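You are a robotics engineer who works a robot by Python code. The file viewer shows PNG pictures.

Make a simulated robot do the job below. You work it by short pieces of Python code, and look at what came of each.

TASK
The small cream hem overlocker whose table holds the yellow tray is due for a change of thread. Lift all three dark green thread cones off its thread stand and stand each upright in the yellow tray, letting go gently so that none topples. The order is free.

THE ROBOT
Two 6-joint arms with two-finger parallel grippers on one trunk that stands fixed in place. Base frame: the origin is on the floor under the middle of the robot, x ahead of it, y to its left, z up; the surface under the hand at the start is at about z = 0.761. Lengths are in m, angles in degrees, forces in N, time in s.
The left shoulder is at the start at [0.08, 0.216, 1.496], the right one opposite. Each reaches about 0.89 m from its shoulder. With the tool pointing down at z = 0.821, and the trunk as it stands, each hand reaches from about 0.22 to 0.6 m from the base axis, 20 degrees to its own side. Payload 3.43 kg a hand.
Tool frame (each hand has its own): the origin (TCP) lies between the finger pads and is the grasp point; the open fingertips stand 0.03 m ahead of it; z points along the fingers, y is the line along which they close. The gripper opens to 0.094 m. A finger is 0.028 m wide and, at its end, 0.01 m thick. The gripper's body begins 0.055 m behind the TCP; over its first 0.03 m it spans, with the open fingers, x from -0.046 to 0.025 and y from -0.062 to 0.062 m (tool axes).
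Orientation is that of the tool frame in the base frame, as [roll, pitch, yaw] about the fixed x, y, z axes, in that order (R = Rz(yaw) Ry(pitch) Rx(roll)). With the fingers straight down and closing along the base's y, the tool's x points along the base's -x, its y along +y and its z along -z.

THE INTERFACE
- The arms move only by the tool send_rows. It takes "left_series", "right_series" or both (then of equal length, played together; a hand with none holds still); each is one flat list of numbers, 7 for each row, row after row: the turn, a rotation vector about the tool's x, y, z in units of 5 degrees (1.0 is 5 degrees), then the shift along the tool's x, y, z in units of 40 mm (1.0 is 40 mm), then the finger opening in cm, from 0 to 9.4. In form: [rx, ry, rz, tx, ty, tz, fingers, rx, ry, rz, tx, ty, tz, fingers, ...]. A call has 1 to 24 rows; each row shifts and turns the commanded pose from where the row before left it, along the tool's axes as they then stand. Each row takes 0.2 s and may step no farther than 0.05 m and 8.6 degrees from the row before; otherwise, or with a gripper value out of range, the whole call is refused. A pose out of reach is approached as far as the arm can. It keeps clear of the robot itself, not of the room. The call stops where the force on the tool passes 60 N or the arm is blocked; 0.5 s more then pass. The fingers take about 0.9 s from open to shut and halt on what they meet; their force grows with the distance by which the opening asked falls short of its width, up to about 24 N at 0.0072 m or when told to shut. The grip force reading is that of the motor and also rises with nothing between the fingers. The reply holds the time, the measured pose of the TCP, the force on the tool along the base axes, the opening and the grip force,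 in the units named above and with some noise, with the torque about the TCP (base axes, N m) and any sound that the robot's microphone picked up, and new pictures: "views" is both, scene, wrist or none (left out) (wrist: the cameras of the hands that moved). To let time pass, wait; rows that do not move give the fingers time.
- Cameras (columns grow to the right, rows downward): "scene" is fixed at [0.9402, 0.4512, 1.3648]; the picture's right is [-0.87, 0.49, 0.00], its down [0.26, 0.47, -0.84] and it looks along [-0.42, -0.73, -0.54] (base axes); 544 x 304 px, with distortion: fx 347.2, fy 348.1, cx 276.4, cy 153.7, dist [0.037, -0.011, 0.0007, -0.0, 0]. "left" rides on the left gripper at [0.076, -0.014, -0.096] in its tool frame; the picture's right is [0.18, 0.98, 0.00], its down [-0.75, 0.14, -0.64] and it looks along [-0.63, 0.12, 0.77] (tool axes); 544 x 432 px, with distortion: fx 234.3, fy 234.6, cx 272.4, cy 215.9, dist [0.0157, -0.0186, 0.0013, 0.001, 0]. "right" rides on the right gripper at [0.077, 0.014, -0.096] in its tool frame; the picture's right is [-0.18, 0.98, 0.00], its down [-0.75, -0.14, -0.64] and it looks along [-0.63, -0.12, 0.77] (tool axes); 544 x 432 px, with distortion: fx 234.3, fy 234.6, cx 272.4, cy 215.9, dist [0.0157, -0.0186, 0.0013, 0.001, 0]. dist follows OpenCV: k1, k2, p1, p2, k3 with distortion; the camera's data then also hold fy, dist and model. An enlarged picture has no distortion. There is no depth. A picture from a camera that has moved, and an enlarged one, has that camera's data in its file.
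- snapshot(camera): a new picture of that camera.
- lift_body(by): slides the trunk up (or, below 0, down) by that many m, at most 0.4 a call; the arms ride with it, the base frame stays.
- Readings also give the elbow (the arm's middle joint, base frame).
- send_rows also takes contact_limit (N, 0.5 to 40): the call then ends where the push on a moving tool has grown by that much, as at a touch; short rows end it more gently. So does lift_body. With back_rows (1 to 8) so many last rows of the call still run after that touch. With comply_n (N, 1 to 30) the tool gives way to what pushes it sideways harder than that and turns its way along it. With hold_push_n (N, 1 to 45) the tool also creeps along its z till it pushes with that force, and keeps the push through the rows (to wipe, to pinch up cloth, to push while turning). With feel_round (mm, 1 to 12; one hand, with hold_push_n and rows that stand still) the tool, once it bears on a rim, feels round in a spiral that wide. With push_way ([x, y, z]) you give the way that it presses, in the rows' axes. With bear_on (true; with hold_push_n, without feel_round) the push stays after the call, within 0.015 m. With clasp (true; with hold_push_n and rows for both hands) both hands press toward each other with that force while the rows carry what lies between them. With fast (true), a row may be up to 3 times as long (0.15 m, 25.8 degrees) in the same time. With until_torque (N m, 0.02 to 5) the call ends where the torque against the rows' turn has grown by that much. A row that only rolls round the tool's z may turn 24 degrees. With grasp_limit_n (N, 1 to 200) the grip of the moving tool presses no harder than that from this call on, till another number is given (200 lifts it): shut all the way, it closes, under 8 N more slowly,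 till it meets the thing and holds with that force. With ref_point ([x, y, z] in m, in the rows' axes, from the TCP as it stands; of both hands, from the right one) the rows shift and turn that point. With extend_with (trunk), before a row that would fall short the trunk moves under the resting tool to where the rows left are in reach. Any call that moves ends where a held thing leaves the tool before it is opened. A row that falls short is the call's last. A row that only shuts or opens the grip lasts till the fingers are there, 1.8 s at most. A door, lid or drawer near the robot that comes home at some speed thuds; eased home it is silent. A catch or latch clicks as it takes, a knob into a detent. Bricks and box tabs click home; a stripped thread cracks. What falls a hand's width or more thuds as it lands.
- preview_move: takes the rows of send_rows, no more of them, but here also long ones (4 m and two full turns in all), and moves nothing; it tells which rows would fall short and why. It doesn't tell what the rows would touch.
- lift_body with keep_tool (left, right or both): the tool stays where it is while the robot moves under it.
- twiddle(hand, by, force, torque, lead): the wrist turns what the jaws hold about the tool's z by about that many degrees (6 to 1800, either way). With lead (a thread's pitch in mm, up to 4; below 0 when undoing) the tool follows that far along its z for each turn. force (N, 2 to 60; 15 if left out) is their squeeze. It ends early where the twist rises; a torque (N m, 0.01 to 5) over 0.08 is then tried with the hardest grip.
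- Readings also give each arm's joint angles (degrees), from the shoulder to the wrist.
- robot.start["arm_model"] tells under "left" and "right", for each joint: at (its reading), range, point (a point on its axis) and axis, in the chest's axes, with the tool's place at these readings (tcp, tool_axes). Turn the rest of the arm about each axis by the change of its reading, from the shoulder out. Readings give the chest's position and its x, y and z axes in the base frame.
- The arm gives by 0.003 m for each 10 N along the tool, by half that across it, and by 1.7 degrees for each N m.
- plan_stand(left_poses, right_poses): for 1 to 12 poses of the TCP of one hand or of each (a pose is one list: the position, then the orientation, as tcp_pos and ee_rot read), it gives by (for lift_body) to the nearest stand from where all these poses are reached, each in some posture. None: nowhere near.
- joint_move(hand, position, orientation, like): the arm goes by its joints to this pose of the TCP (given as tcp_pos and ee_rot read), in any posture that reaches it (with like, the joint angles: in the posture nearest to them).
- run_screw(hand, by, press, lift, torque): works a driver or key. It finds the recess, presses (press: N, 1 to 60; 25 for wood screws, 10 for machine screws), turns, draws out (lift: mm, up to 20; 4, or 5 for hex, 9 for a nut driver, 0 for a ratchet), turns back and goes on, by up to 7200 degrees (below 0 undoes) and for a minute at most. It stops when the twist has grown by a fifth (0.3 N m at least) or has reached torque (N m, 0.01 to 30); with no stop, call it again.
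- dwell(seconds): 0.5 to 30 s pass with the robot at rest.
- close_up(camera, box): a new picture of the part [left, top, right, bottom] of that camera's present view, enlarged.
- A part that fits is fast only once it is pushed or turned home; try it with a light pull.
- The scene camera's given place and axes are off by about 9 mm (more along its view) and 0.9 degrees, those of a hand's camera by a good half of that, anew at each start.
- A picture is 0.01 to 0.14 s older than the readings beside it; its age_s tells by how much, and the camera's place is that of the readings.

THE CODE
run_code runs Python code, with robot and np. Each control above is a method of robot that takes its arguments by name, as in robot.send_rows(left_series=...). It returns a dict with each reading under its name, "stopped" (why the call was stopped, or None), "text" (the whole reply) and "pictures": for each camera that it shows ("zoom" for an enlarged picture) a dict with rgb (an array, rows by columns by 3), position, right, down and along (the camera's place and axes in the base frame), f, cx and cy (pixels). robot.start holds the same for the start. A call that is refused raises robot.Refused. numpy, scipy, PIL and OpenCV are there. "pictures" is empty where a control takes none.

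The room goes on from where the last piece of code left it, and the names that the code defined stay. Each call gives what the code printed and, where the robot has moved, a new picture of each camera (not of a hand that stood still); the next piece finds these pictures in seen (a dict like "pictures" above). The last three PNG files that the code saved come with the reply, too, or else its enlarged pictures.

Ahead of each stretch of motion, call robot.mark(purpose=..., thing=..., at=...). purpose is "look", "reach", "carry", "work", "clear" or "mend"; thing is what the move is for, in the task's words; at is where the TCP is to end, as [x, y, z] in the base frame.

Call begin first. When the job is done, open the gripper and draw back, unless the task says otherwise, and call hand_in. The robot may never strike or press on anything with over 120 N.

Request:
begin()

```text
The code runs in /workdir/runs/start0.
time: 0.0
left_tcp_pos: [0.6395, 0.1677, 1.1349]
left_ee_rot: [179.9, 0.0, 180.0]
left_contact_force: [0.3, 0.0, 0.1]
left_torque: [-0.04, 0.0, 0.04]
left_gripper_width: 0.094
left_grasp_force: 0.0
left_joint angles: [-4.8, 39.2, 0.0, 75.9, 0.0, -115.1, 4.8]
left_elbow: [0.3361, 0.196, 1.2362]
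right_tcp_pos: [0.533, -0.3518, 1.0662]
right_ee_rot: [180.0, 0.0, 180.0]
right_contact_force: [-0.1, 0.2, 0.0]
right_torque: [0.03, 0.04, 0.0]
right_gripper_width: 0.0939
right_grasp_force: 0.1
right_joint angles: [16.7, 21.7, 0.0, 92.9, 0.0, -114.6, -16.7]
right_elbow: [0.2424, -0.2654, 1.173]
trunk travel left (down, up): [-0.827, 0.013]
chest position: [0.0011, -0.0005, 1.4954]
chest axes: [[1.0, 0.0002, -0.0003], [-0.0002, 1.0, 0.0], [0.0003, 0.0, 1.0]]
at 0 s; pictures: scene, right, left
```

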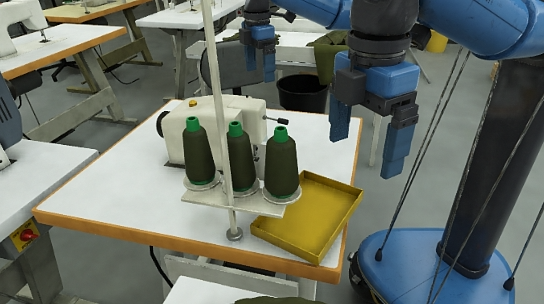

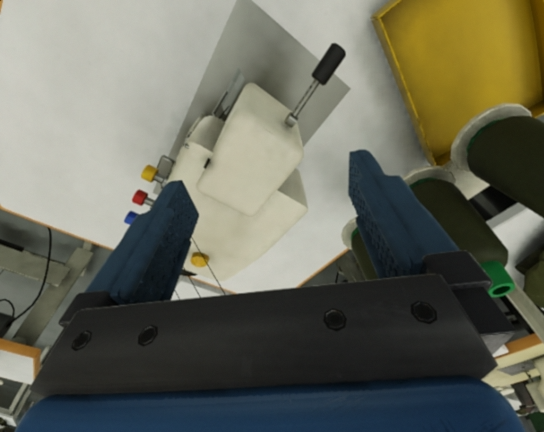

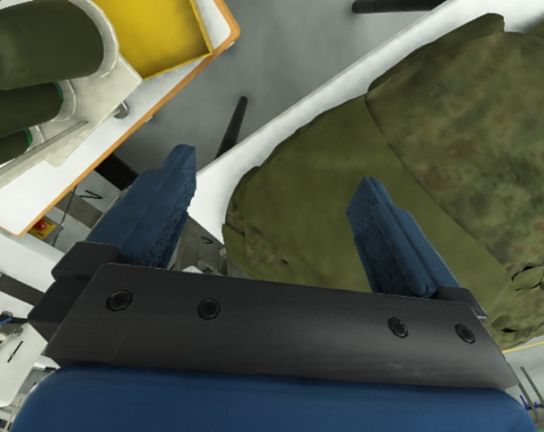

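```python
import json
from PIL import Image
print(robot.start.keys())
print(robot.start['arm_model'])
for k,p in robot.start['pictures'].items():
    print(k,{a:b for a,b in p.items() if a!='rgb'})
r=robot.close_up(camera='scene',box=[150,80,380,280])
z=r['pictures']['zoom']; print({a:b for a,b in z.items() if a!='rgb'}, z['rgb'].shape)
Z1=z
Image.fromarray(z['rgb']).save('z1.png')
print(r['text'])
```

```text
dict_keys(['stopped', 'text', 'time', 'left_tcp_pos', 'left_ee_rot', 'left_contact_force', 'left_torque', 'left_gripper_width', 'left_grasp_force', 'left_joint angles', 'left_elbow', 'right_tcp_pos', 'right_ee_rot', 'right_contact_force', 'right_torque', 'right_gripper_width', 'right_grasp_force', 'right_joint angles', 'right_elbow', 'trunk travel left (down, up)', 'chest position', 'chest axes', 'pictures', 'arm_model'])
{'left': {'at': [-4.84, 39.17, 0.0, 75.92, 0.0, -115.1, 4.85], 'range': [[-107.0, 107.0], [-66.0, 124.0], [0.0, 0.0], [2.0, 147.0], [-164.0, 164.0], [-115.0, 115.0], [-172.0, 172.0]], 'point': [[0.0795, 0.2157, 0.1021], [0.0796, 0.2157, 0.0002], [0.148, 0.2099, -0.084], [0.3364, 0.194, -0.2573], [0.4437, 0.1849, -0.2477], [0.6385, 0.1684, -0.156], [0.6385, 0.1684, -0.226]], 'axis': [[-0.0003, 0.0, 1.0], [-0.0843, -0.9964, 0.0], [0.0, 0.0, 0.0], [-0.0843, -0.9964, 0.0], [-0.9022, 0.0763, -0.4244], [-0.0843, -0.9964, 0.0], [-0.0002, 0.0, 1.0]], 'slides': [False, False, False, False, False, False, False], 'tcp': [0.6386, 0.1684, -0.361], 'tool_axes': [[-1.0, -0.0002, -0.0002], [-0.0002, 1.0, 0.0], [0.0002, 0.0, -1.0]]}, 'right': {'at': [16.69, 21.67, 0.0, 92.92, -0.01, -114.58, -16.7], 'range': [[-107.0, 107.0], [-66.0, 124.0], [0.0, 0.0], [2.0, 147.0], [-164.0, 164.0], [-115.0, 115.0], [-172.0, 172.0]], 'point': [[0.0795, -0.2156, 0.1021], [0.0796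, -0.2156, 0.0002], [0.118, -0.2271, -0.1008], [0.2408, -0.2639, -0.3229], [0.344, -0.2948, -0.3142], [0.5321, -0.3512, -0.2243], [0.5321, -0.3512, -0.2943]], 'axis': [[0.0003, 0.0, -1.0], [-0.2872, -0.9579, 0.0], [0.0, 0.0, 0.0], [-0.2872, -0.9579, 0.0], [0.8709, -0.2611, 0.4163], [-0.2872, -0.9579, 0.0], [0.0004, -0.0002, -1.0]], 'slides': [False, False, False, False, False, False, False], 'tcp': [0.5322, -0.3513, -0.4293], 'tool_axes': [[-1.0, -0.0002, -0.0004], [-0.0002, 1.0, -0.0002], [0.0004, -0.0002, -1.0]]}}
scene {'position': array([0.9402, 0.4512, 1.3648]), 'right': array([-0.8704,  0.4923,  0.    ]), 'down': array([ 0.2642,  0.4671, -0.8438]), 'along': array([-0.4154, -0.7344, -0.5367]), 'f': 347.2, 'cx': 276.4, 'cy': 153.7, 'fy': 348.1, 'dist': array([ 0.037 , -0.011 ,  0.0007, -0.    ,  0.    ]), 'model': 'radial', 'age_s': 0.079}
right {'position': array([ 0.4564, -0.337 ,  1.163 ]), 'right': array([1.833e-01, 9.831e-01, 3.000e-04]), 'down': array([ 0.753 , -0.1405,  0.6429]), 'along': array([ 0.632 , -0.1176, -0.766 ]), 'f': 234.3, 'cx': 272.4, 'cy': 215.9, 'fy': 234.6, 'dist': array([ 0.0157, -0.0186,  0.0013,  0.001 ,  0.    ]), 'model': 'radial', 'age_s': 0.046}
left {'position': array([0.5627, 0.1535, 1.2301]), 'right': array([-0.1842,  0.9829, -0.001 ]), 'down': array([0.7535, 0.1418, 0.642 ]), 'along': array([ 0.6311,  0.1175, -0.7667]), 'f': 234.3, 'cx': 272.4, 'cy': 215.9, 'fy': 234.6, 'dist': array([ 0.0157, -0.0186,  0.0013,  0.001 ,  0.    ]), 'model': 'radial', 'age_s': 0.02}
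{'position': array([0.9402, 0.4512, 1.3648]), 'right': array([-0.8704,  0.4923,  0.    ]), 'down': array([ 0.2642,  0.4671, -0.8438]), 'along': array([-0.4154, -0.7344, -0.5367]), 'f': 536.8, 'cx': 289.3, 'cy': 113.3, 'age_s': 0.079} (307, 544, 3)
1.55 times; it has an f, cx and cy of its own
at 0 s; pictures: z1.png
```

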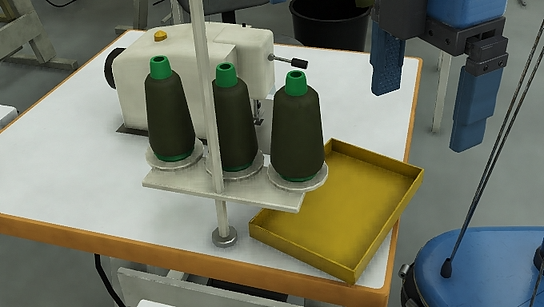

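```python
def zoom(cam,box,name,scale=2):
    r=robot.close_up(camera=cam,box=box)
    z=r['pictures']['zoom']
    im=Image.fromarray(z['rgb']); im=im.resize((im.width*scale,im.height*scale),Image.LANCZOS); im.save(name)
    print(name,{a:b for a,b in z.items() if a in('f','cx','cy')}, z['rgb'].shape)
    return z
Za=zoom('scene',[165,105,325,225],'za.png')
Zb=zoom('scene',[215,160,385,275],'zb.png')
Zc=zoom('scene',[120,0,340,130],'zc.png')
```

```text
za.png {'f': 892.8, 'cx': 352.1, 'cy': 124.8} (307, 544, 3)
zb.png {'f': 934.9, 'cx': 208.7, 'cy': -16.9} (307, 544, 3)
zc.png {'f': 828.4, 'cx': 381.3, 'cy': 363.3} (307, 544, 3)
at 0 s; pictures: za.png, zb.png, zc.png
```

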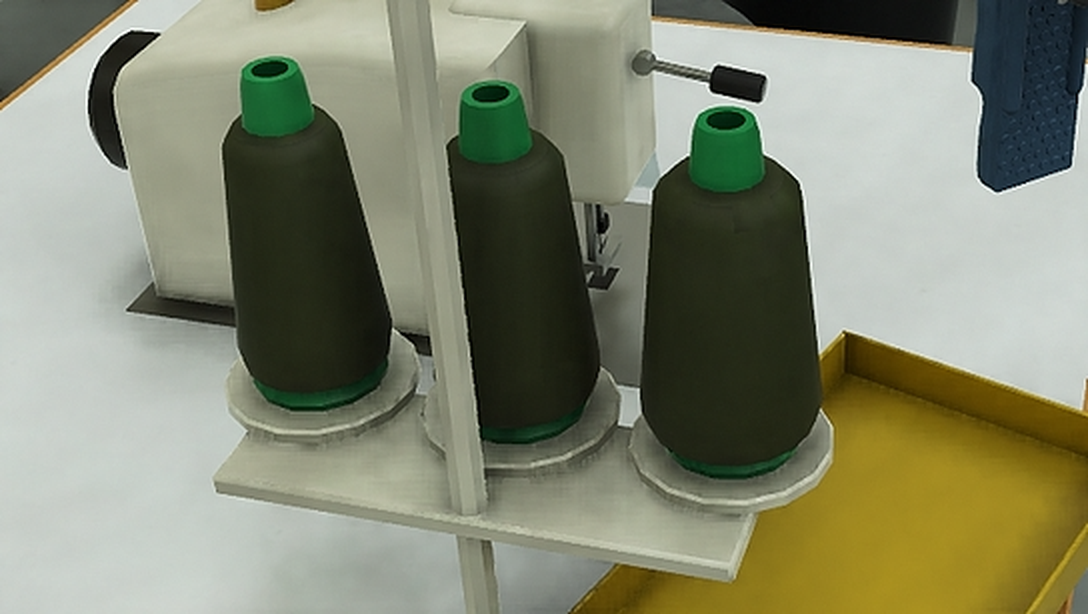

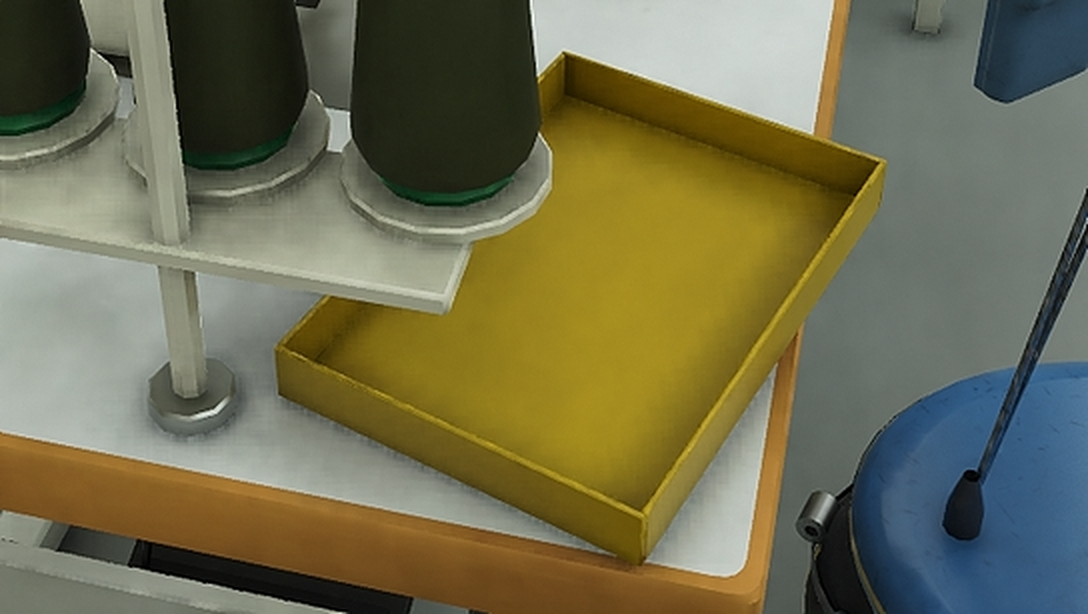

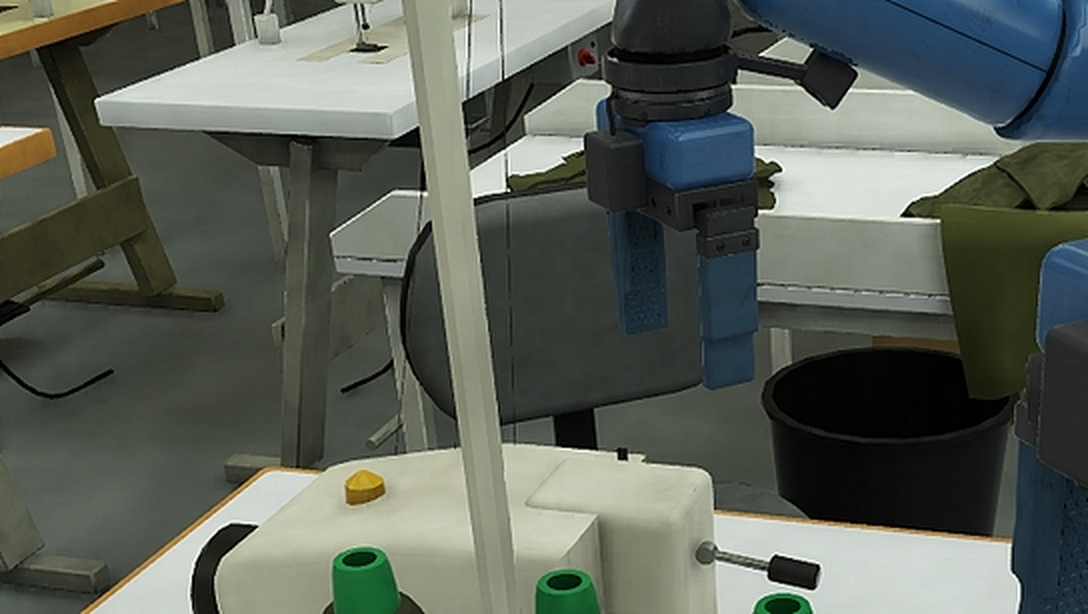

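```python
S0={k:robot.snapshot(camera=k)['pictures'][k] for k in ['scene','left','right']}
def up(p,name,s=2):
    im=Image.fromarray(p['rgb']); im.resize((im.width*s,im.height*s),Image.LANCZOS).save(name)
up(S0['left'],'l.png');up(S0['right'],'r.png');up(S0['scene'],'s.png')
```

```text
at 0 s; pictures: l.png, r.png, s.png
```

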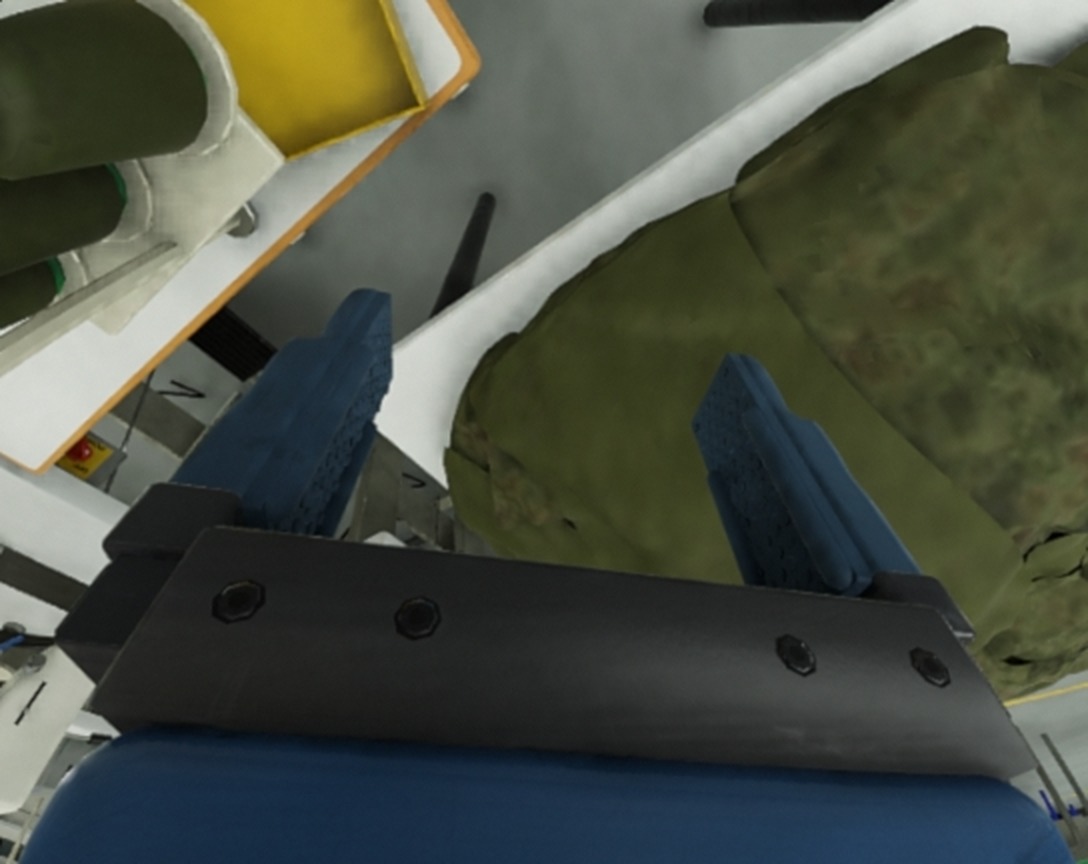

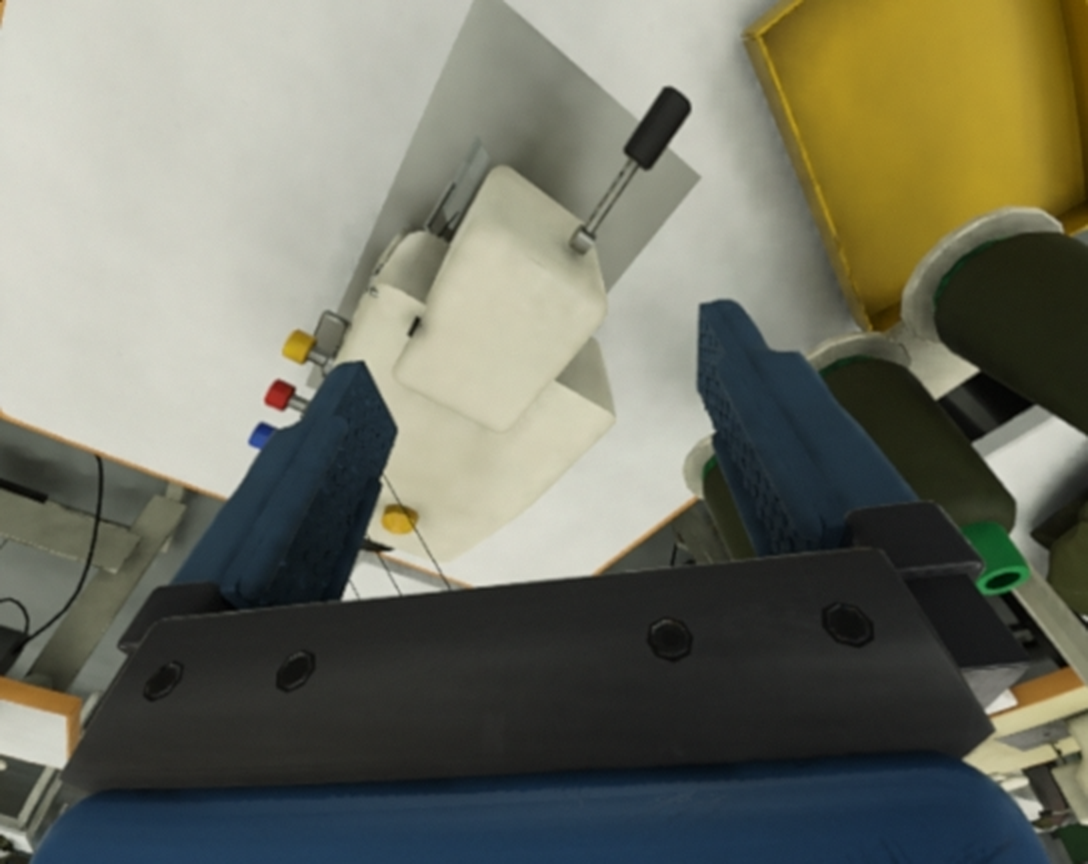

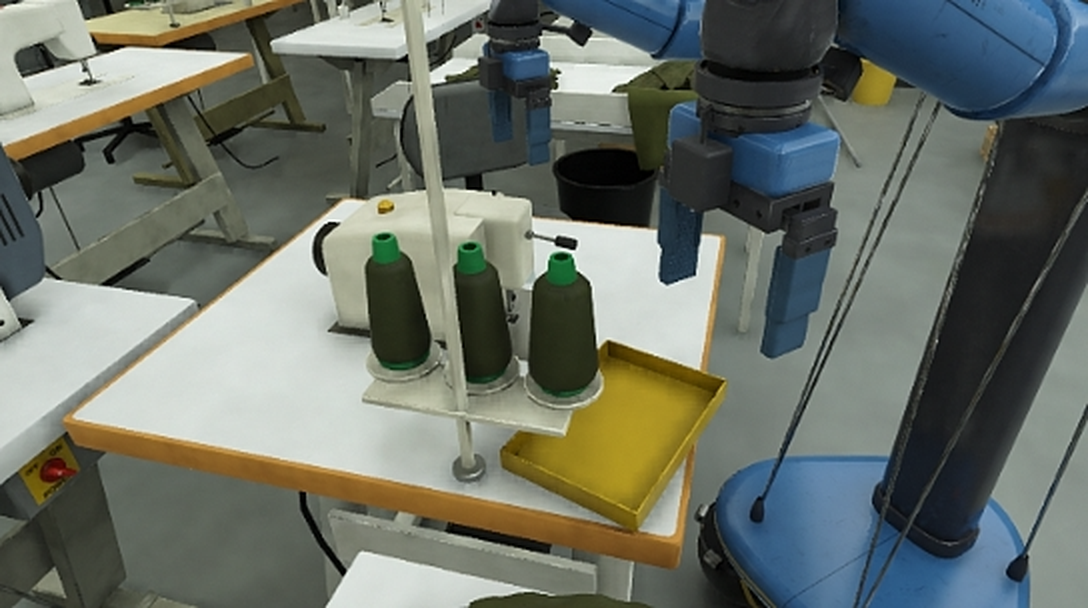

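```python
import cv2
from scipy.spatial.transform import Rotation as Rot
def ray(p,u,v,s=1):
    u=(u+0.5)/s-0.5; v=(v+0.5)/s-0.5
    fx=p['f'];fy=p.get('fy',fx)
    if 'dist' in p and p['dist'] is not None:
        K=np.array([[fx,0,p['cx']],[0,fy,p['cy']],[0,0,1]])
        x,y=cv2.undistortPoints(np.array([[[u,v]]],float),K,np.array(p['dist']))[0,0]
    else: x=(u-p['cx'])/fx;y=(v-p['cy'])/fy
    d=np.array(p['right'])*x+np.array(p['down'])*y+np.array(p['along'])
    return np.array(p['position']),d/np.linalg.norm(d)
def onz(r,z):
    o,d=r; return o+d*(z-o[2])/d[2]
def tri(*rs):
    A=np.zeros((3,3));b=np.zeros(3)
    for o,d in rs:
        M=np.eye(3)-np.outer(d,d);A+=M;b+=M@o
    x=np.linalg.solve(A,b)
    return x,[round(float(np.linalg.norm(np.cross(x-o,d))),4) for o,d in rs]
def proj(p,X,s=1):
    X=np.atleast_2d(X)-np.array(p['position'])
    c=np.stack([X@np.array(p['right']),X@np.array(p['down']),X@np.array(p['along'])],1)
    fx=p['f'];fy=p.get('fy',fx)
    K=np.array([[fx,0,p['cx']],[0,fy,p['cy']],[0,0,1]])
    uv=cv2.projectPoints(c,np.zeros(3),np.zeros(3),K,np.array(p['dist']) if 'dist' in p else None)[0][:,0]
    return (uv+0.5)*s-0.5
np.set_printoptions(precision=4,suppress=True)
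L,R_,S=S0['left'],S0['right'],S0['scene']
print('Btop',tri(ray(Za,490,93,2),ray(R_,1003,578,2)))
print('tray far',tri(ray(Zb,565,53,2),ray(R_,745,37,2)))
print('tray left',tri(ray(Zb,277,348,2),ray(R_,868,330,2)))
print('tray near',tri(ray(Zb,645,516,2),ray(L,425,105,2)))
print('plate corner',tri(ray(Zb,447,298,2),ray(L,285,158,2)))
print('plate corner2',tri(ray(Za,216,480,2),ray(L,108,333,2)))
print('pole at plate',tri(ray(Za,468,510,2),ray(L,170,252,2)))
print('lever end',tri(ray(Za,763,87,2),ray(R_,678,97,2)))
print('yellow knob',tri(ray(Zc,365,480,2),ray(R_,400,519,2)))
print('table corner',tri(ray(S,66,420,2),ray(L,38,472,2)))
for z in (0.761,):
    print('pole foot',onz(ray(Zb,192,405,2),z))
    print('tray bottom',onz(ray(Zb,641,566,2),z),onz(ray(Zb,279,395,2),z),onz(ray(Zb,565,95,2),z))
```

```text
Btop (array([ 0.6993, -0.151 ,  1.0312]), [0.0, 0.0])
tray far (array([ 0.4751, -0.2175,  0.7945]), [0.0023, 0.0023])
tray left (array([ 0.7004, -0.0961,  0.791 ]), [0.0003, 0.0003])
tray near (array([0.619 , 0.0674, 0.7994]), [0.0036, 0.0036])
plate corner (array([ 0.6593, -0.0157,  0.862 ]), [0.0042, 0.0042])
plate corner2 (array([ 0.8275, -0.1895,  0.8561]), [0.002, 0.002])
pole at plate (array([ 0.7401, -0.1103,  0.8602]), [0.0012, 0.0012])
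lever end (array([ 0.4861, -0.2857,  0.9195]), [0.0008, 0.0008])
yellow knob (array([ 0.6915, -0.4843,  0.9489]), [0.0008, 0.0008])
table corner (array([ 1.1478, -0.4621,  0.76  ]), [0.0058, 0.0058])
pole foot [ 0.7361 -0.1114  0.761 ]
tray bottom [0.6151 0.0578 0.761 ] [ 0.7001 -0.098   0.761 ] [ 0.4672 -0.2227  0.761 ]
at 0 s; pictures: none, as the robot has not moved
```

```python
for n,(u,v) in dict(A=(270,68),B=(490,93),C=(726,119)).items():
    print(n,onz(ray(Za,u,v,2),1.031))
print('tray right',onz(ray(Zb,886,161,2),0.794),onz(ray(Zb,645,516,2),0.794),onz(ray(Zb,565,53,2),0.794),onz(ray(Zb,277,348,2),0.794))
Zd=zoom('scene',[235,118,330,210],'zd.png')
Ze=zoom('right',[380,80,544,320],'ze.png')
Zf=zoom('left',[0,0,200,180],'zf.png')
```

```text
A [ 0.7695 -0.2168  1.031 ]
B [ 0.6991 -0.1513  1.031 ]
C [ 0.6272 -0.0851  1.031 ]
tray right [ 0.3863 -0.0631  0.794 ] [0.6175 0.0602 0.794 ] [ 0.4725 -0.2172  0.794 ] [ 0.7019 -0.0934  0.794 ]
zd.png {'f': 1163.7, 'cx': 251.5, 'cy': 119.1} (307, 544, 3)
ze.png {'f': 414.6, 'cx': 6.2, 'cy': 248.5} (435, 544, 3)
zf.png {'f': 496.9, 'cx': 644.4, 'cy': 511.1} (435, 544, 3)
at 0 s; pictures: zd.png, ze.png, zf.png
```

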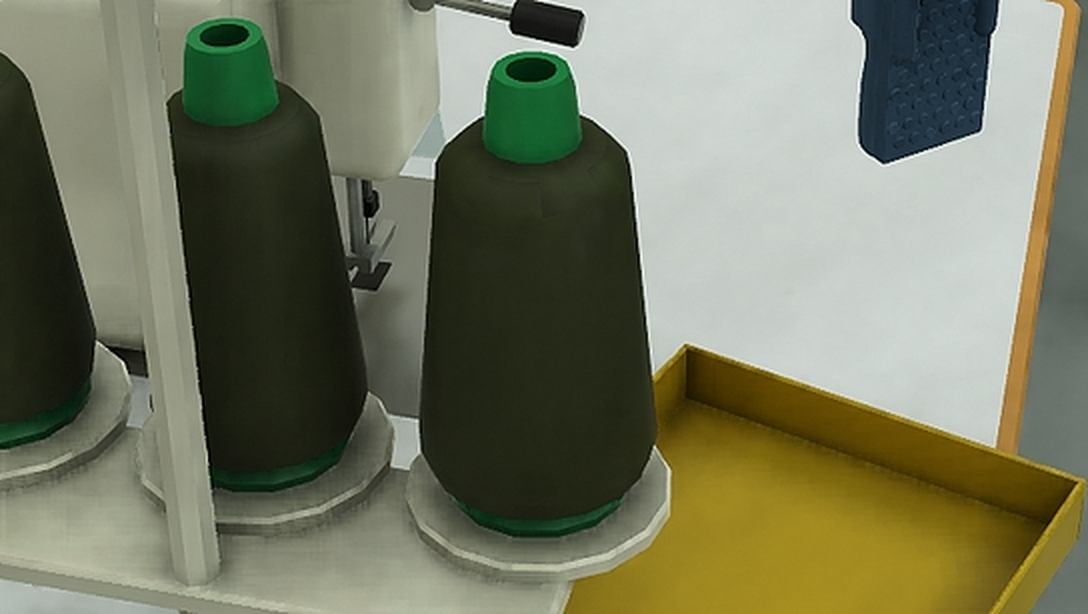

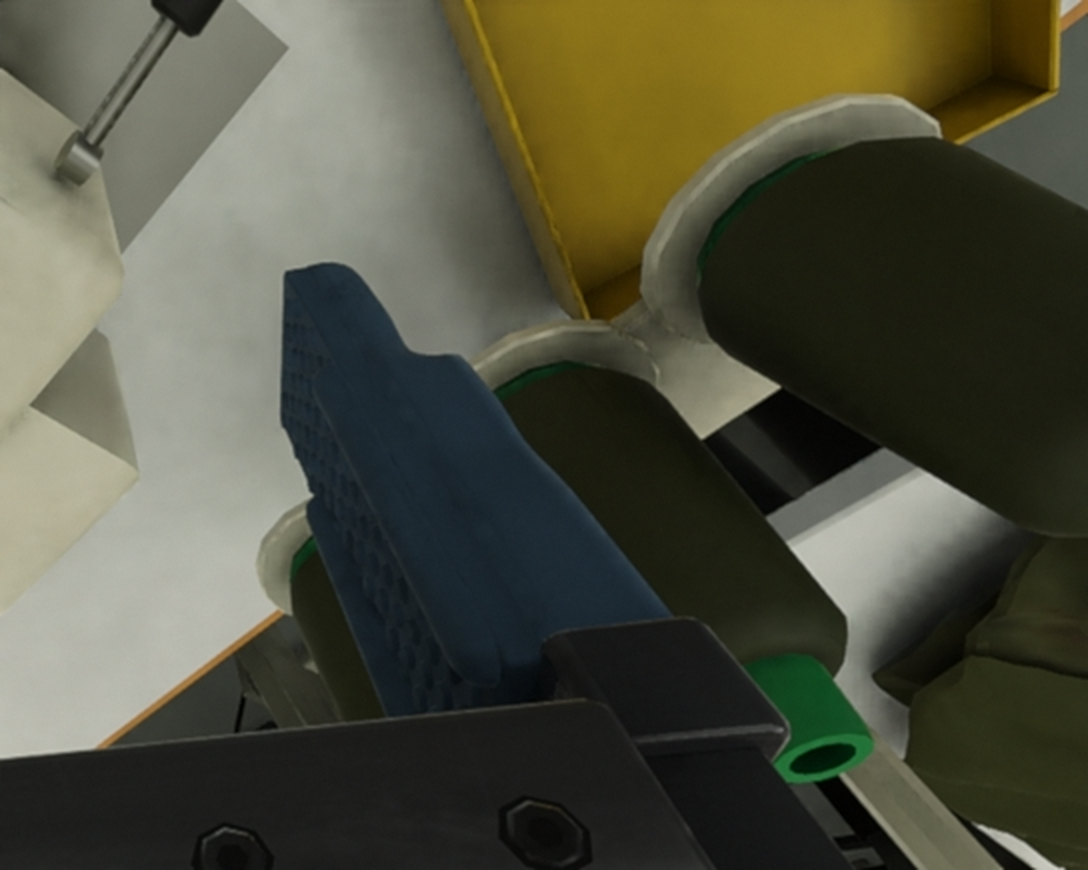

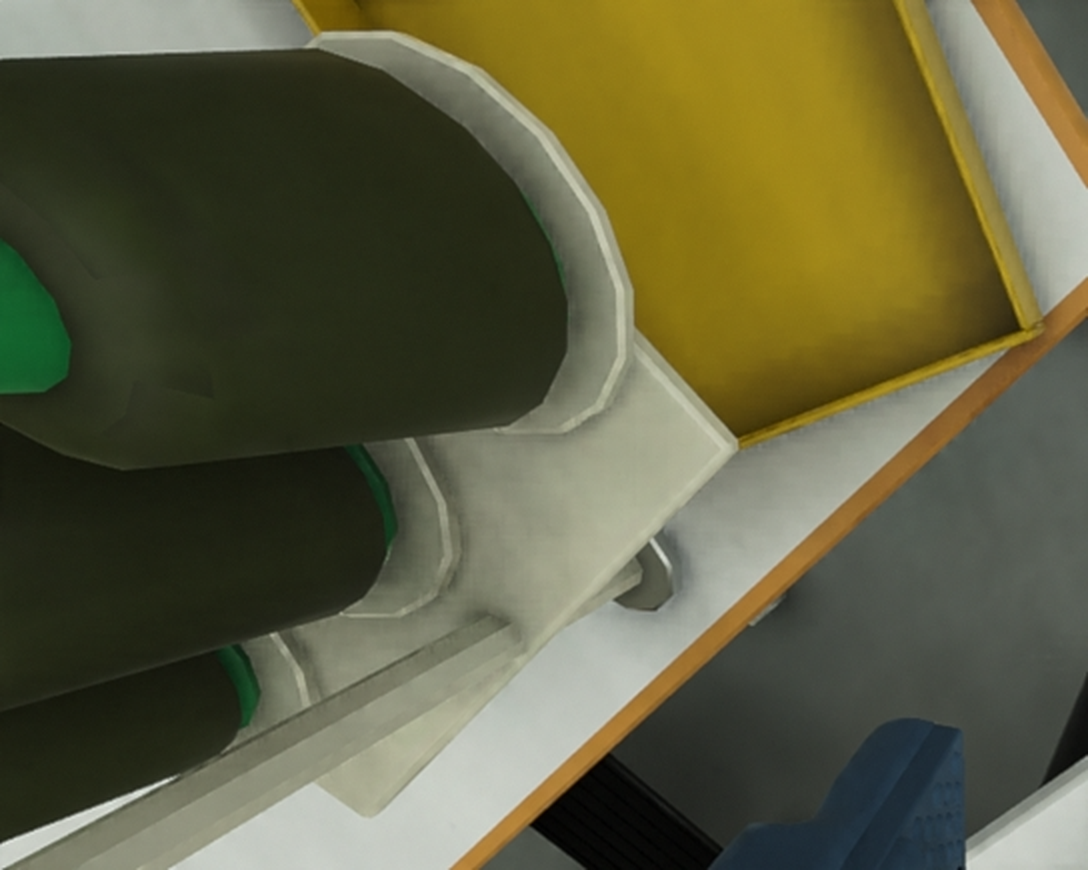

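```python
def plane(p,a,b,s):
    o,d1=ray(p,*a,s);_,d2=ray(p,*b,s);n=np.cross(d1,d2);n/=np.linalg.norm(n);return n,n@o
p1=plane(Zc,(500,0),(514,440),2);p2=plane(R_,(383,474),(449,588),2)
for z in (0.93,1.1,1.2,1.3,1.35,1.4,1.5):
    print(z,np.linalg.solve(np.array([p1[0],p2[0],[0,0,1]]),[p1[1],p2[1],z]))
def nearvert(r,xy):
    o,d=r;t=((np.array(xy)-o[:2])@d[:2])/(d[:2]@d[:2]);P=o+t*d;return P[2],np.linalg.norm(P[:2]-xy)
print('pole at picture top',nearvert(ray(Zc,425,0,2),np.array([0.738,-0.111])),nearvert(ray(Zc,400,0,2),np.array([0.738,-0.111])),nearvert(ray(Zc,451,0,2),np.array([0.738,-0.111])))
Cxy=onz(ray(Zd,531,68,2),1.031)[:2];print(Cxy)
for uv in [(489,75),(573,75),(483,140),(582,140),(437,165),(629,155),(420,430),(657,425),(455,505),(622,500),(406,500),(672,490)]:
    print(uv,nearvert(ray(Zd,*uv,2),Cxy))
```

```text
0.93 [ 0.5911 -0.4918  0.93  ]
1.1 [ 0.6267 -0.3784  1.1   ]
1.2 [ 0.6476 -0.3117  1.2   ]
1.3 [ 0.6686 -0.245   1.3   ]
1.35 [ 0.679  -0.2117  1.35  ]
1.4 [ 0.6895 -0.1783  1.4   ]
1.5 [ 0.7104 -0.1117  1.5   ]
pole at picture top (np.float64(1.2743052942281161), np.float64(0.01037346232935382)) (np.float64(1.2745731107672638), np.float64(0.018414812653686326)) (np.float64(1.2740602737137912), np.float64(0.0019648640027755044))
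[ 0.6273 -0.0851]
(489, 75) (np.float64(1.028649819145834), np.float64(0.012693924915575418))
(573, 75) (np.float64(1.0288347029360918), np.float64(0.012717377607071912))
(483, 140) (np.float64(1.0059875382985406), np.float64(0.01461631268004541))
(582, 140) (np.float64(1.0062583638600264), np.float64(0.015847105209324884))
(437, 165) (np.float64(0.997528438329694), np.float64(0.028898873888905205))
(629, 155) (np.float64(1.001664963363966), np.float64(0.030423098022268866))
(420, 430) (np.float64(0.8954864492876631), np.float64(0.036123630563597346))
(657, 425) (np.float64(0.8989869544972517), np.float64(0.042680792619771445))
(455, 505) (np.float64(0.8628157842757073), np.float64(0.024833220384071736))
(622, 500) (np.float64(0.8661283249699426), np.float64(0.03197071316037853))
(406, 500) (np.float64(0.8662392757500272), np.float64(0.04144081537639562))
(672, 490) (np.float64(0.8723589066560788), np.float64(0.04868626608156688))
at 0 s; pictures: none, as the robot has not moved
```

```python
SH=np.array([0.0806,-0.2161])
TILT=25.
def Rof(yaw,tilt):
    y_,t=np.radians([yaw,tilt])
    z=np.array([np.cos(t)*np.cos(y_),np.cos(t)*np.sin(y_),-np.sin(t)]);y=np.array([-np.sin(y_),np.cos(y_),0])
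    return np.stack([np.cross(y,z),y,z],1)
def az(p): return float(np.degrees(np.arctan2(p[1]-SH[1],p[0]-SH[0])))
def eul(R): return Rot.from_matrix(R).as_euler('xyz',degrees=True)
def poseof(r,h='right'): return np.array(r[h+'_tcp_pos']),Rot.from_euler('xyz',r[h+'_ee_rot'],degrees=True).as_matrix()
def rows_from(p0,R0,poses):
    out=[];p,R=p0,R0
    for q,Q,g in poses:
        rv=Rot.from_matrix(R.T@Q).as_rotvec(degrees=True);t=R.T@(q-p)
        assert np.linalg.norm(rv)<8.6 and np.linalg.norm(t)<0.05,(rv,t)
        out+=list(rv/5)+list(t/0.04)+[g];p,R=q,Q
    return [float(x) for x in out]
def ease(n):
    s=np.arange(1,n+1)/n;return 0.5-0.5*np.cos(np.pi*s)
def line(p0,R0,p1,R1,g0,g1,n):
    rv=Rot.from_matrix(R0.T@R1).as_rotvec()
    return [(p0+(p1-p0)*s,R0@Rot.from_rotvec(rv*s).as_matrix(),g0+(g1-g0)*s) for s in ease(n)]
def brief(r):
    print('stopped',r['stopped'],'t',r['time'])
    for k in ['right_tcp_pos','right_ee_rot','right_contact_force','right_torque','right_gripper_width','right_grasp_force','right_joint angles','chest position']: print(' ',k,r.get(k))
    for l in r['text'].splitlines():
        if 'sound' in l or 'heard' in l: print(l)
cmdp,cmdR=poseof(robot.start)
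Cc=np.array([0.627,-0.085,1.028]);Rg=Rof(az(Cc),TILT)
pre=Cc-0.09*Rg[:,2]
path=line(cmdp,cmdR,pre,Rg,6,6,15)
rows=rows_from(cmdp,cmdR,path)
print(pre,eul(Rg))
print(robot.preview_move(right_series=rows)['text'])
ps=[]
for q in [(0.627,-0.085,1.028),(0.627,-0.085,1.19),(0.699,-0.151,1.028),(0.77,-0.217,1.028),(0.77,-0.217,1.19),(0.54,-0.037,0.92),(0.534,-0.128,0.92),(0.45,-0.083,0.92),(0.39,-0.103,0.96)]:
    ps.append([float(x) for x in list(q)+list(eul(Rof(az(q),TILT)))])
print(robot.plan_stand(right_poses=ps)['text'])
```

```text
[ 0.5477 -0.104   1.066 ] [-180.       65.     -166.5078]
every row is in reach
by: -0.2
at 0 s; pictures: scene
```

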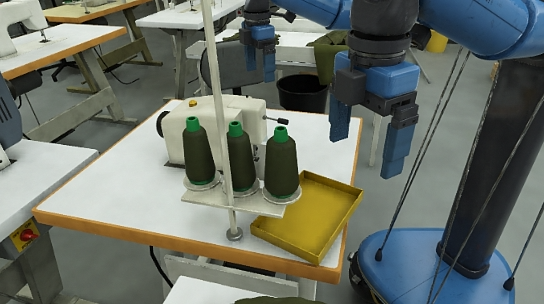

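```python
for p in ps: print(np.round(p,3),robot.plan_stand(right_poses=[p])['text'])
AM=robot.start['arm_model']['right'];CH=np.array(robot.start['chest position'])
def fk(q):
    T=np.eye(4);pts=[]
    for i in range(7):
        a=np.array(AM['axis'][i]);p=np.array(AM['point'][i])
        pts.append((T@np.r_[p,1])[:3]+CH)
        if np.linalg.norm(a)<.5: continue
        Ri=Rot.from_rotvec(a/np.linalg.norm(a)*np.radians(q[i]-AM['at'][i])).as_matrix()
        Ti=np.eye(4);Ti[:3,:3]=Ri;Ti[:3,3]=p-Ri@p;T=T@Ti
    return (T@np.r_[AM['tcp'],1])[:3]+CH,T[:3,:3]@np.array(AM['tool_axes']).T,pts
from scipy.optimize import least_squares
def ik(p,R,q0=(0,20,0,70,0,-20,0)):
    def f(q):
        a,b,_=fk(q);return np.r_[(a-p)*10,Rot.from_matrix(b.T@R).as_rotvec(),q[2]*.01]
    s=least_squares(f,np.array(q0,float));return s.x,s.cost
for p in ps:
    q,c=ik(np.array(p[:3]),Rof(az(p),TILT));print(np.round(p[:3],3),np.round(q,1),round(c,6),'elbow',fk(q)[2][3],'wrist',fk(q)[2][5])
```

```text
[   0.627   -0.085    1.028 -180.      65.    -166.508] by: 0.0
[   0.627   -0.085    1.19  -180.      65.    -166.508] by: 0.0
[   0.699   -0.151    1.028  180.      65.    -173.991] by: -0.1
[  0.77   -0.217   1.028 180.     65.    179.925] by: -0.2
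[  0.77   -0.217   1.19  180.     65.    179.925] by: 0.0
[   0.54    -0.037    0.92   180.      65.    -158.701] by: -0.1
[   0.534   -0.128    0.92  -180.      65.    -169.004] by: -0.1
[   0.45    -0.083    0.92   180.      65.    -160.185] by: 0.0
[   0.39    -0.103    0.96  -180.      65.    -159.92 ] by: 0.0
[ 0.627 -0.085  1.028] [-13.5   3.2  -0.   89.7  -0.  -27.8   0. ] 0.0 elbow [ 0.1361 -0.2028  1.1358] wrist [ 0.4463 -0.1283  1.1146]
[ 0.627 -0.085  1.19 ] [-13.5   7.8   0.  113.8  -0.  -56.6   0. ] 0.0 elbow [ 0.1645 -0.196   1.1417] wrist [ 0.4463 -0.1283  1.2766]
[ 0.699 -0.151  1.028] [ -6.   13.1  -0.   77.   -0.  -25.1   0. ] 0.0 elbow [ 0.1984 -0.2037  1.1511] wrist [ 0.5142 -0.1704  1.1146]
[ 0.77  -0.217  1.028] [  0.1  25.9  -0.   57.8   0.  -18.8  -0. ] 0.0 elbow [ 0.2726 -0.2163  1.1859] wrist [ 0.5842 -0.2167  1.1146]
[ 0.77  -0.217  1.19 ] [  0.1  26.7   0.   85.9  -0.  -47.6  -0. ] 0.0 elbow [ 0.2769 -0.2163  1.1886] wrist [ 0.5842 -0.2167  1.2766]
[ 0.54  -0.037  0.92 ] [-21.3  -3.8   0.   77.4  -0.   -8.6   0.1] 0.0 elbow [ 0.0927 -0.2114  1.1315] wrist [ 0.3669 -0.1044  1.0066]
[ 0.534 -0.128  0.92 ] [-11.   -8.7   0.   82.3  -0.   -8.6   0. ] 0.0 elbow [ 0.0628 -0.2196  1.1318] wrist [ 0.3516 -0.1634  1.0066]
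[ 0.45  -0.083  0.92 ] [-19.8 -19.1  -0.   90.8  -0.1  -6.8   0.1] 0.0 elbow [ 0.0023 -0.2444  1.141 ] wrist [ 0.2752 -0.1459  1.0066]
[ 0.39  -0.103  0.96 ] [-20.1 -30.7  -0.  105.6  -0.1  -9.9   0.1] 0.0 elbow [-0.0633 -0.2688  1.1652] wrist [ 0.2155 -0.1667  1.0466]
at 0 s; pictures: scene
```

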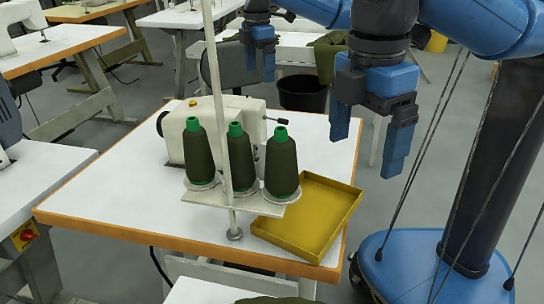

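```python
def longrows(p0,R0,qs):
    out=[];p,R=p0,R0
    for q in qs:
        q=np.array(q);Q=Rof(az(q),TILT)
        out+=list(Rot.from_matrix(R.T@Q).as_rotvec(degrees=True)/5)+list(R.T@(q-p)/0.04)+[6];p,R=q,Q
    return [float(x) for x in out]
for seq in ([pre,(0.627,-0.085,1.028),(0.627,-0.085,1.19),(0.54,-0.037,1.19),(0.54,-0.037,0.92),(0.5,-0.05,1.0),(0.62,-0.16,1.06),(0.699,-0.151,1.028),(0.699,-0.151,1.19),(0.534,-0.128,1.19),(0.534,-0.128,0.92)],
   [pre,(0.69,-0.217,1.06),(0.77,-0.217,1.02),(0.77,-0.217,1.19),(0.45,-0.083,1.15),(0.45,-0.083,0.92),(0.39,-0.103,0.96),(0.39,-0.103,1.06)]):
    print(robot.preview_move(right_series=longrows(cmdp,cmdR,seq))['text'])
```

```text
every row is in reach
every row is in reach
at 0 s; pictures: scene
```

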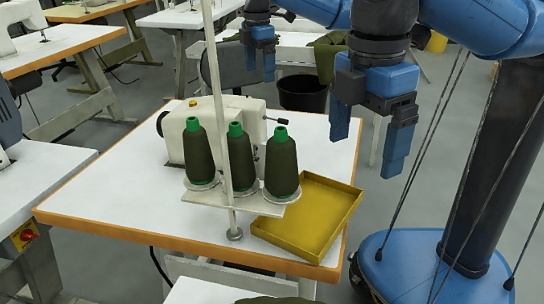

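```python
LOG=[]
def send(path,**kw):
    global cmdp,cmdR,last
    r=robot.send_rows(right_series=rows_from(cmdp,cmdR,path),**kw)
    if r['stopped']: cmdp,cmdR=poseof(r)
    else: cmdp,cmdR=path[-1][0],path[-1][1]
    last=r;brief(r);p,R=poseof(r)
    print('  err',p-path[-1][0],Rot.from_matrix(R@path[-1][1].T).as_rotvec(degrees=True))
    LOG.append(r);return r
robot.mark(purpose='reach',thing='nearest dark green thread cone',at=[float(x) for x in Cc])
r=send(path)
```

```text
stopped None t 3.4
  right_tcp_pos [0.5471, -0.1043, 1.0661]
  right_ee_rot [179.8, 65.2, -166.7]
  right_contact_force [-0.1, -0.2, -0.7]
  right_torque [0.03, -0.01, -0.01]
  right_gripper_width 0.06
  right_grasp_force 0.1
  right_joint angles [-13.4, -9.7, 0.0, 109.8, 0.2, -35.0, -0.1]
  chest position [0.001, -0.0005, 1.4954]
  err [-0.0006 -0.0003  0.0001] [ 0.1283 -0.175  -0.0108]
at 3 s; pictures: scene, right
```

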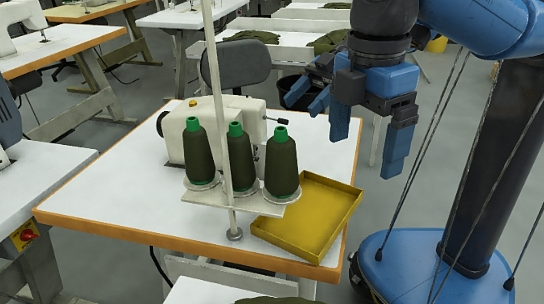

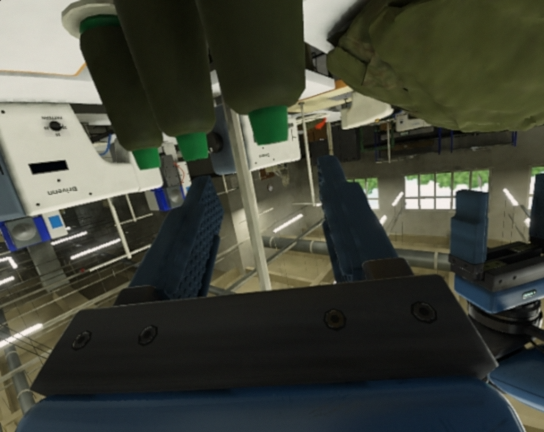

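```python
R1=seen['right'];S1=seen['scene']
Zg=zoom('right',[120,70,350,230],'zg.png')
Zh=zoom('scene',[255,50,365,150],'zh.png')
Zi=zoom('right',[0,180,300,420],'zi.png')
print(nearvert(ray(R1,265,290),np.array([0.738,-0.111])))
```

```text
zg.png {'f': 553.4, 'cx': 361.1, 'cy': 373.7} (435, 544, 3)
zh.png {'f': 1072.7, 'cx': 168.5, 'cy': 318.5} (307, 544, 3)
zi.png {'f': 395.4, 'cx': 497.3, 'cy': 63.7} (435, 544, 3)
(np.float64(1.2236420677579902), np.float64(0.001170364665577229))
at 3 s; pictures: zg.png, zh.png, zi.png
```

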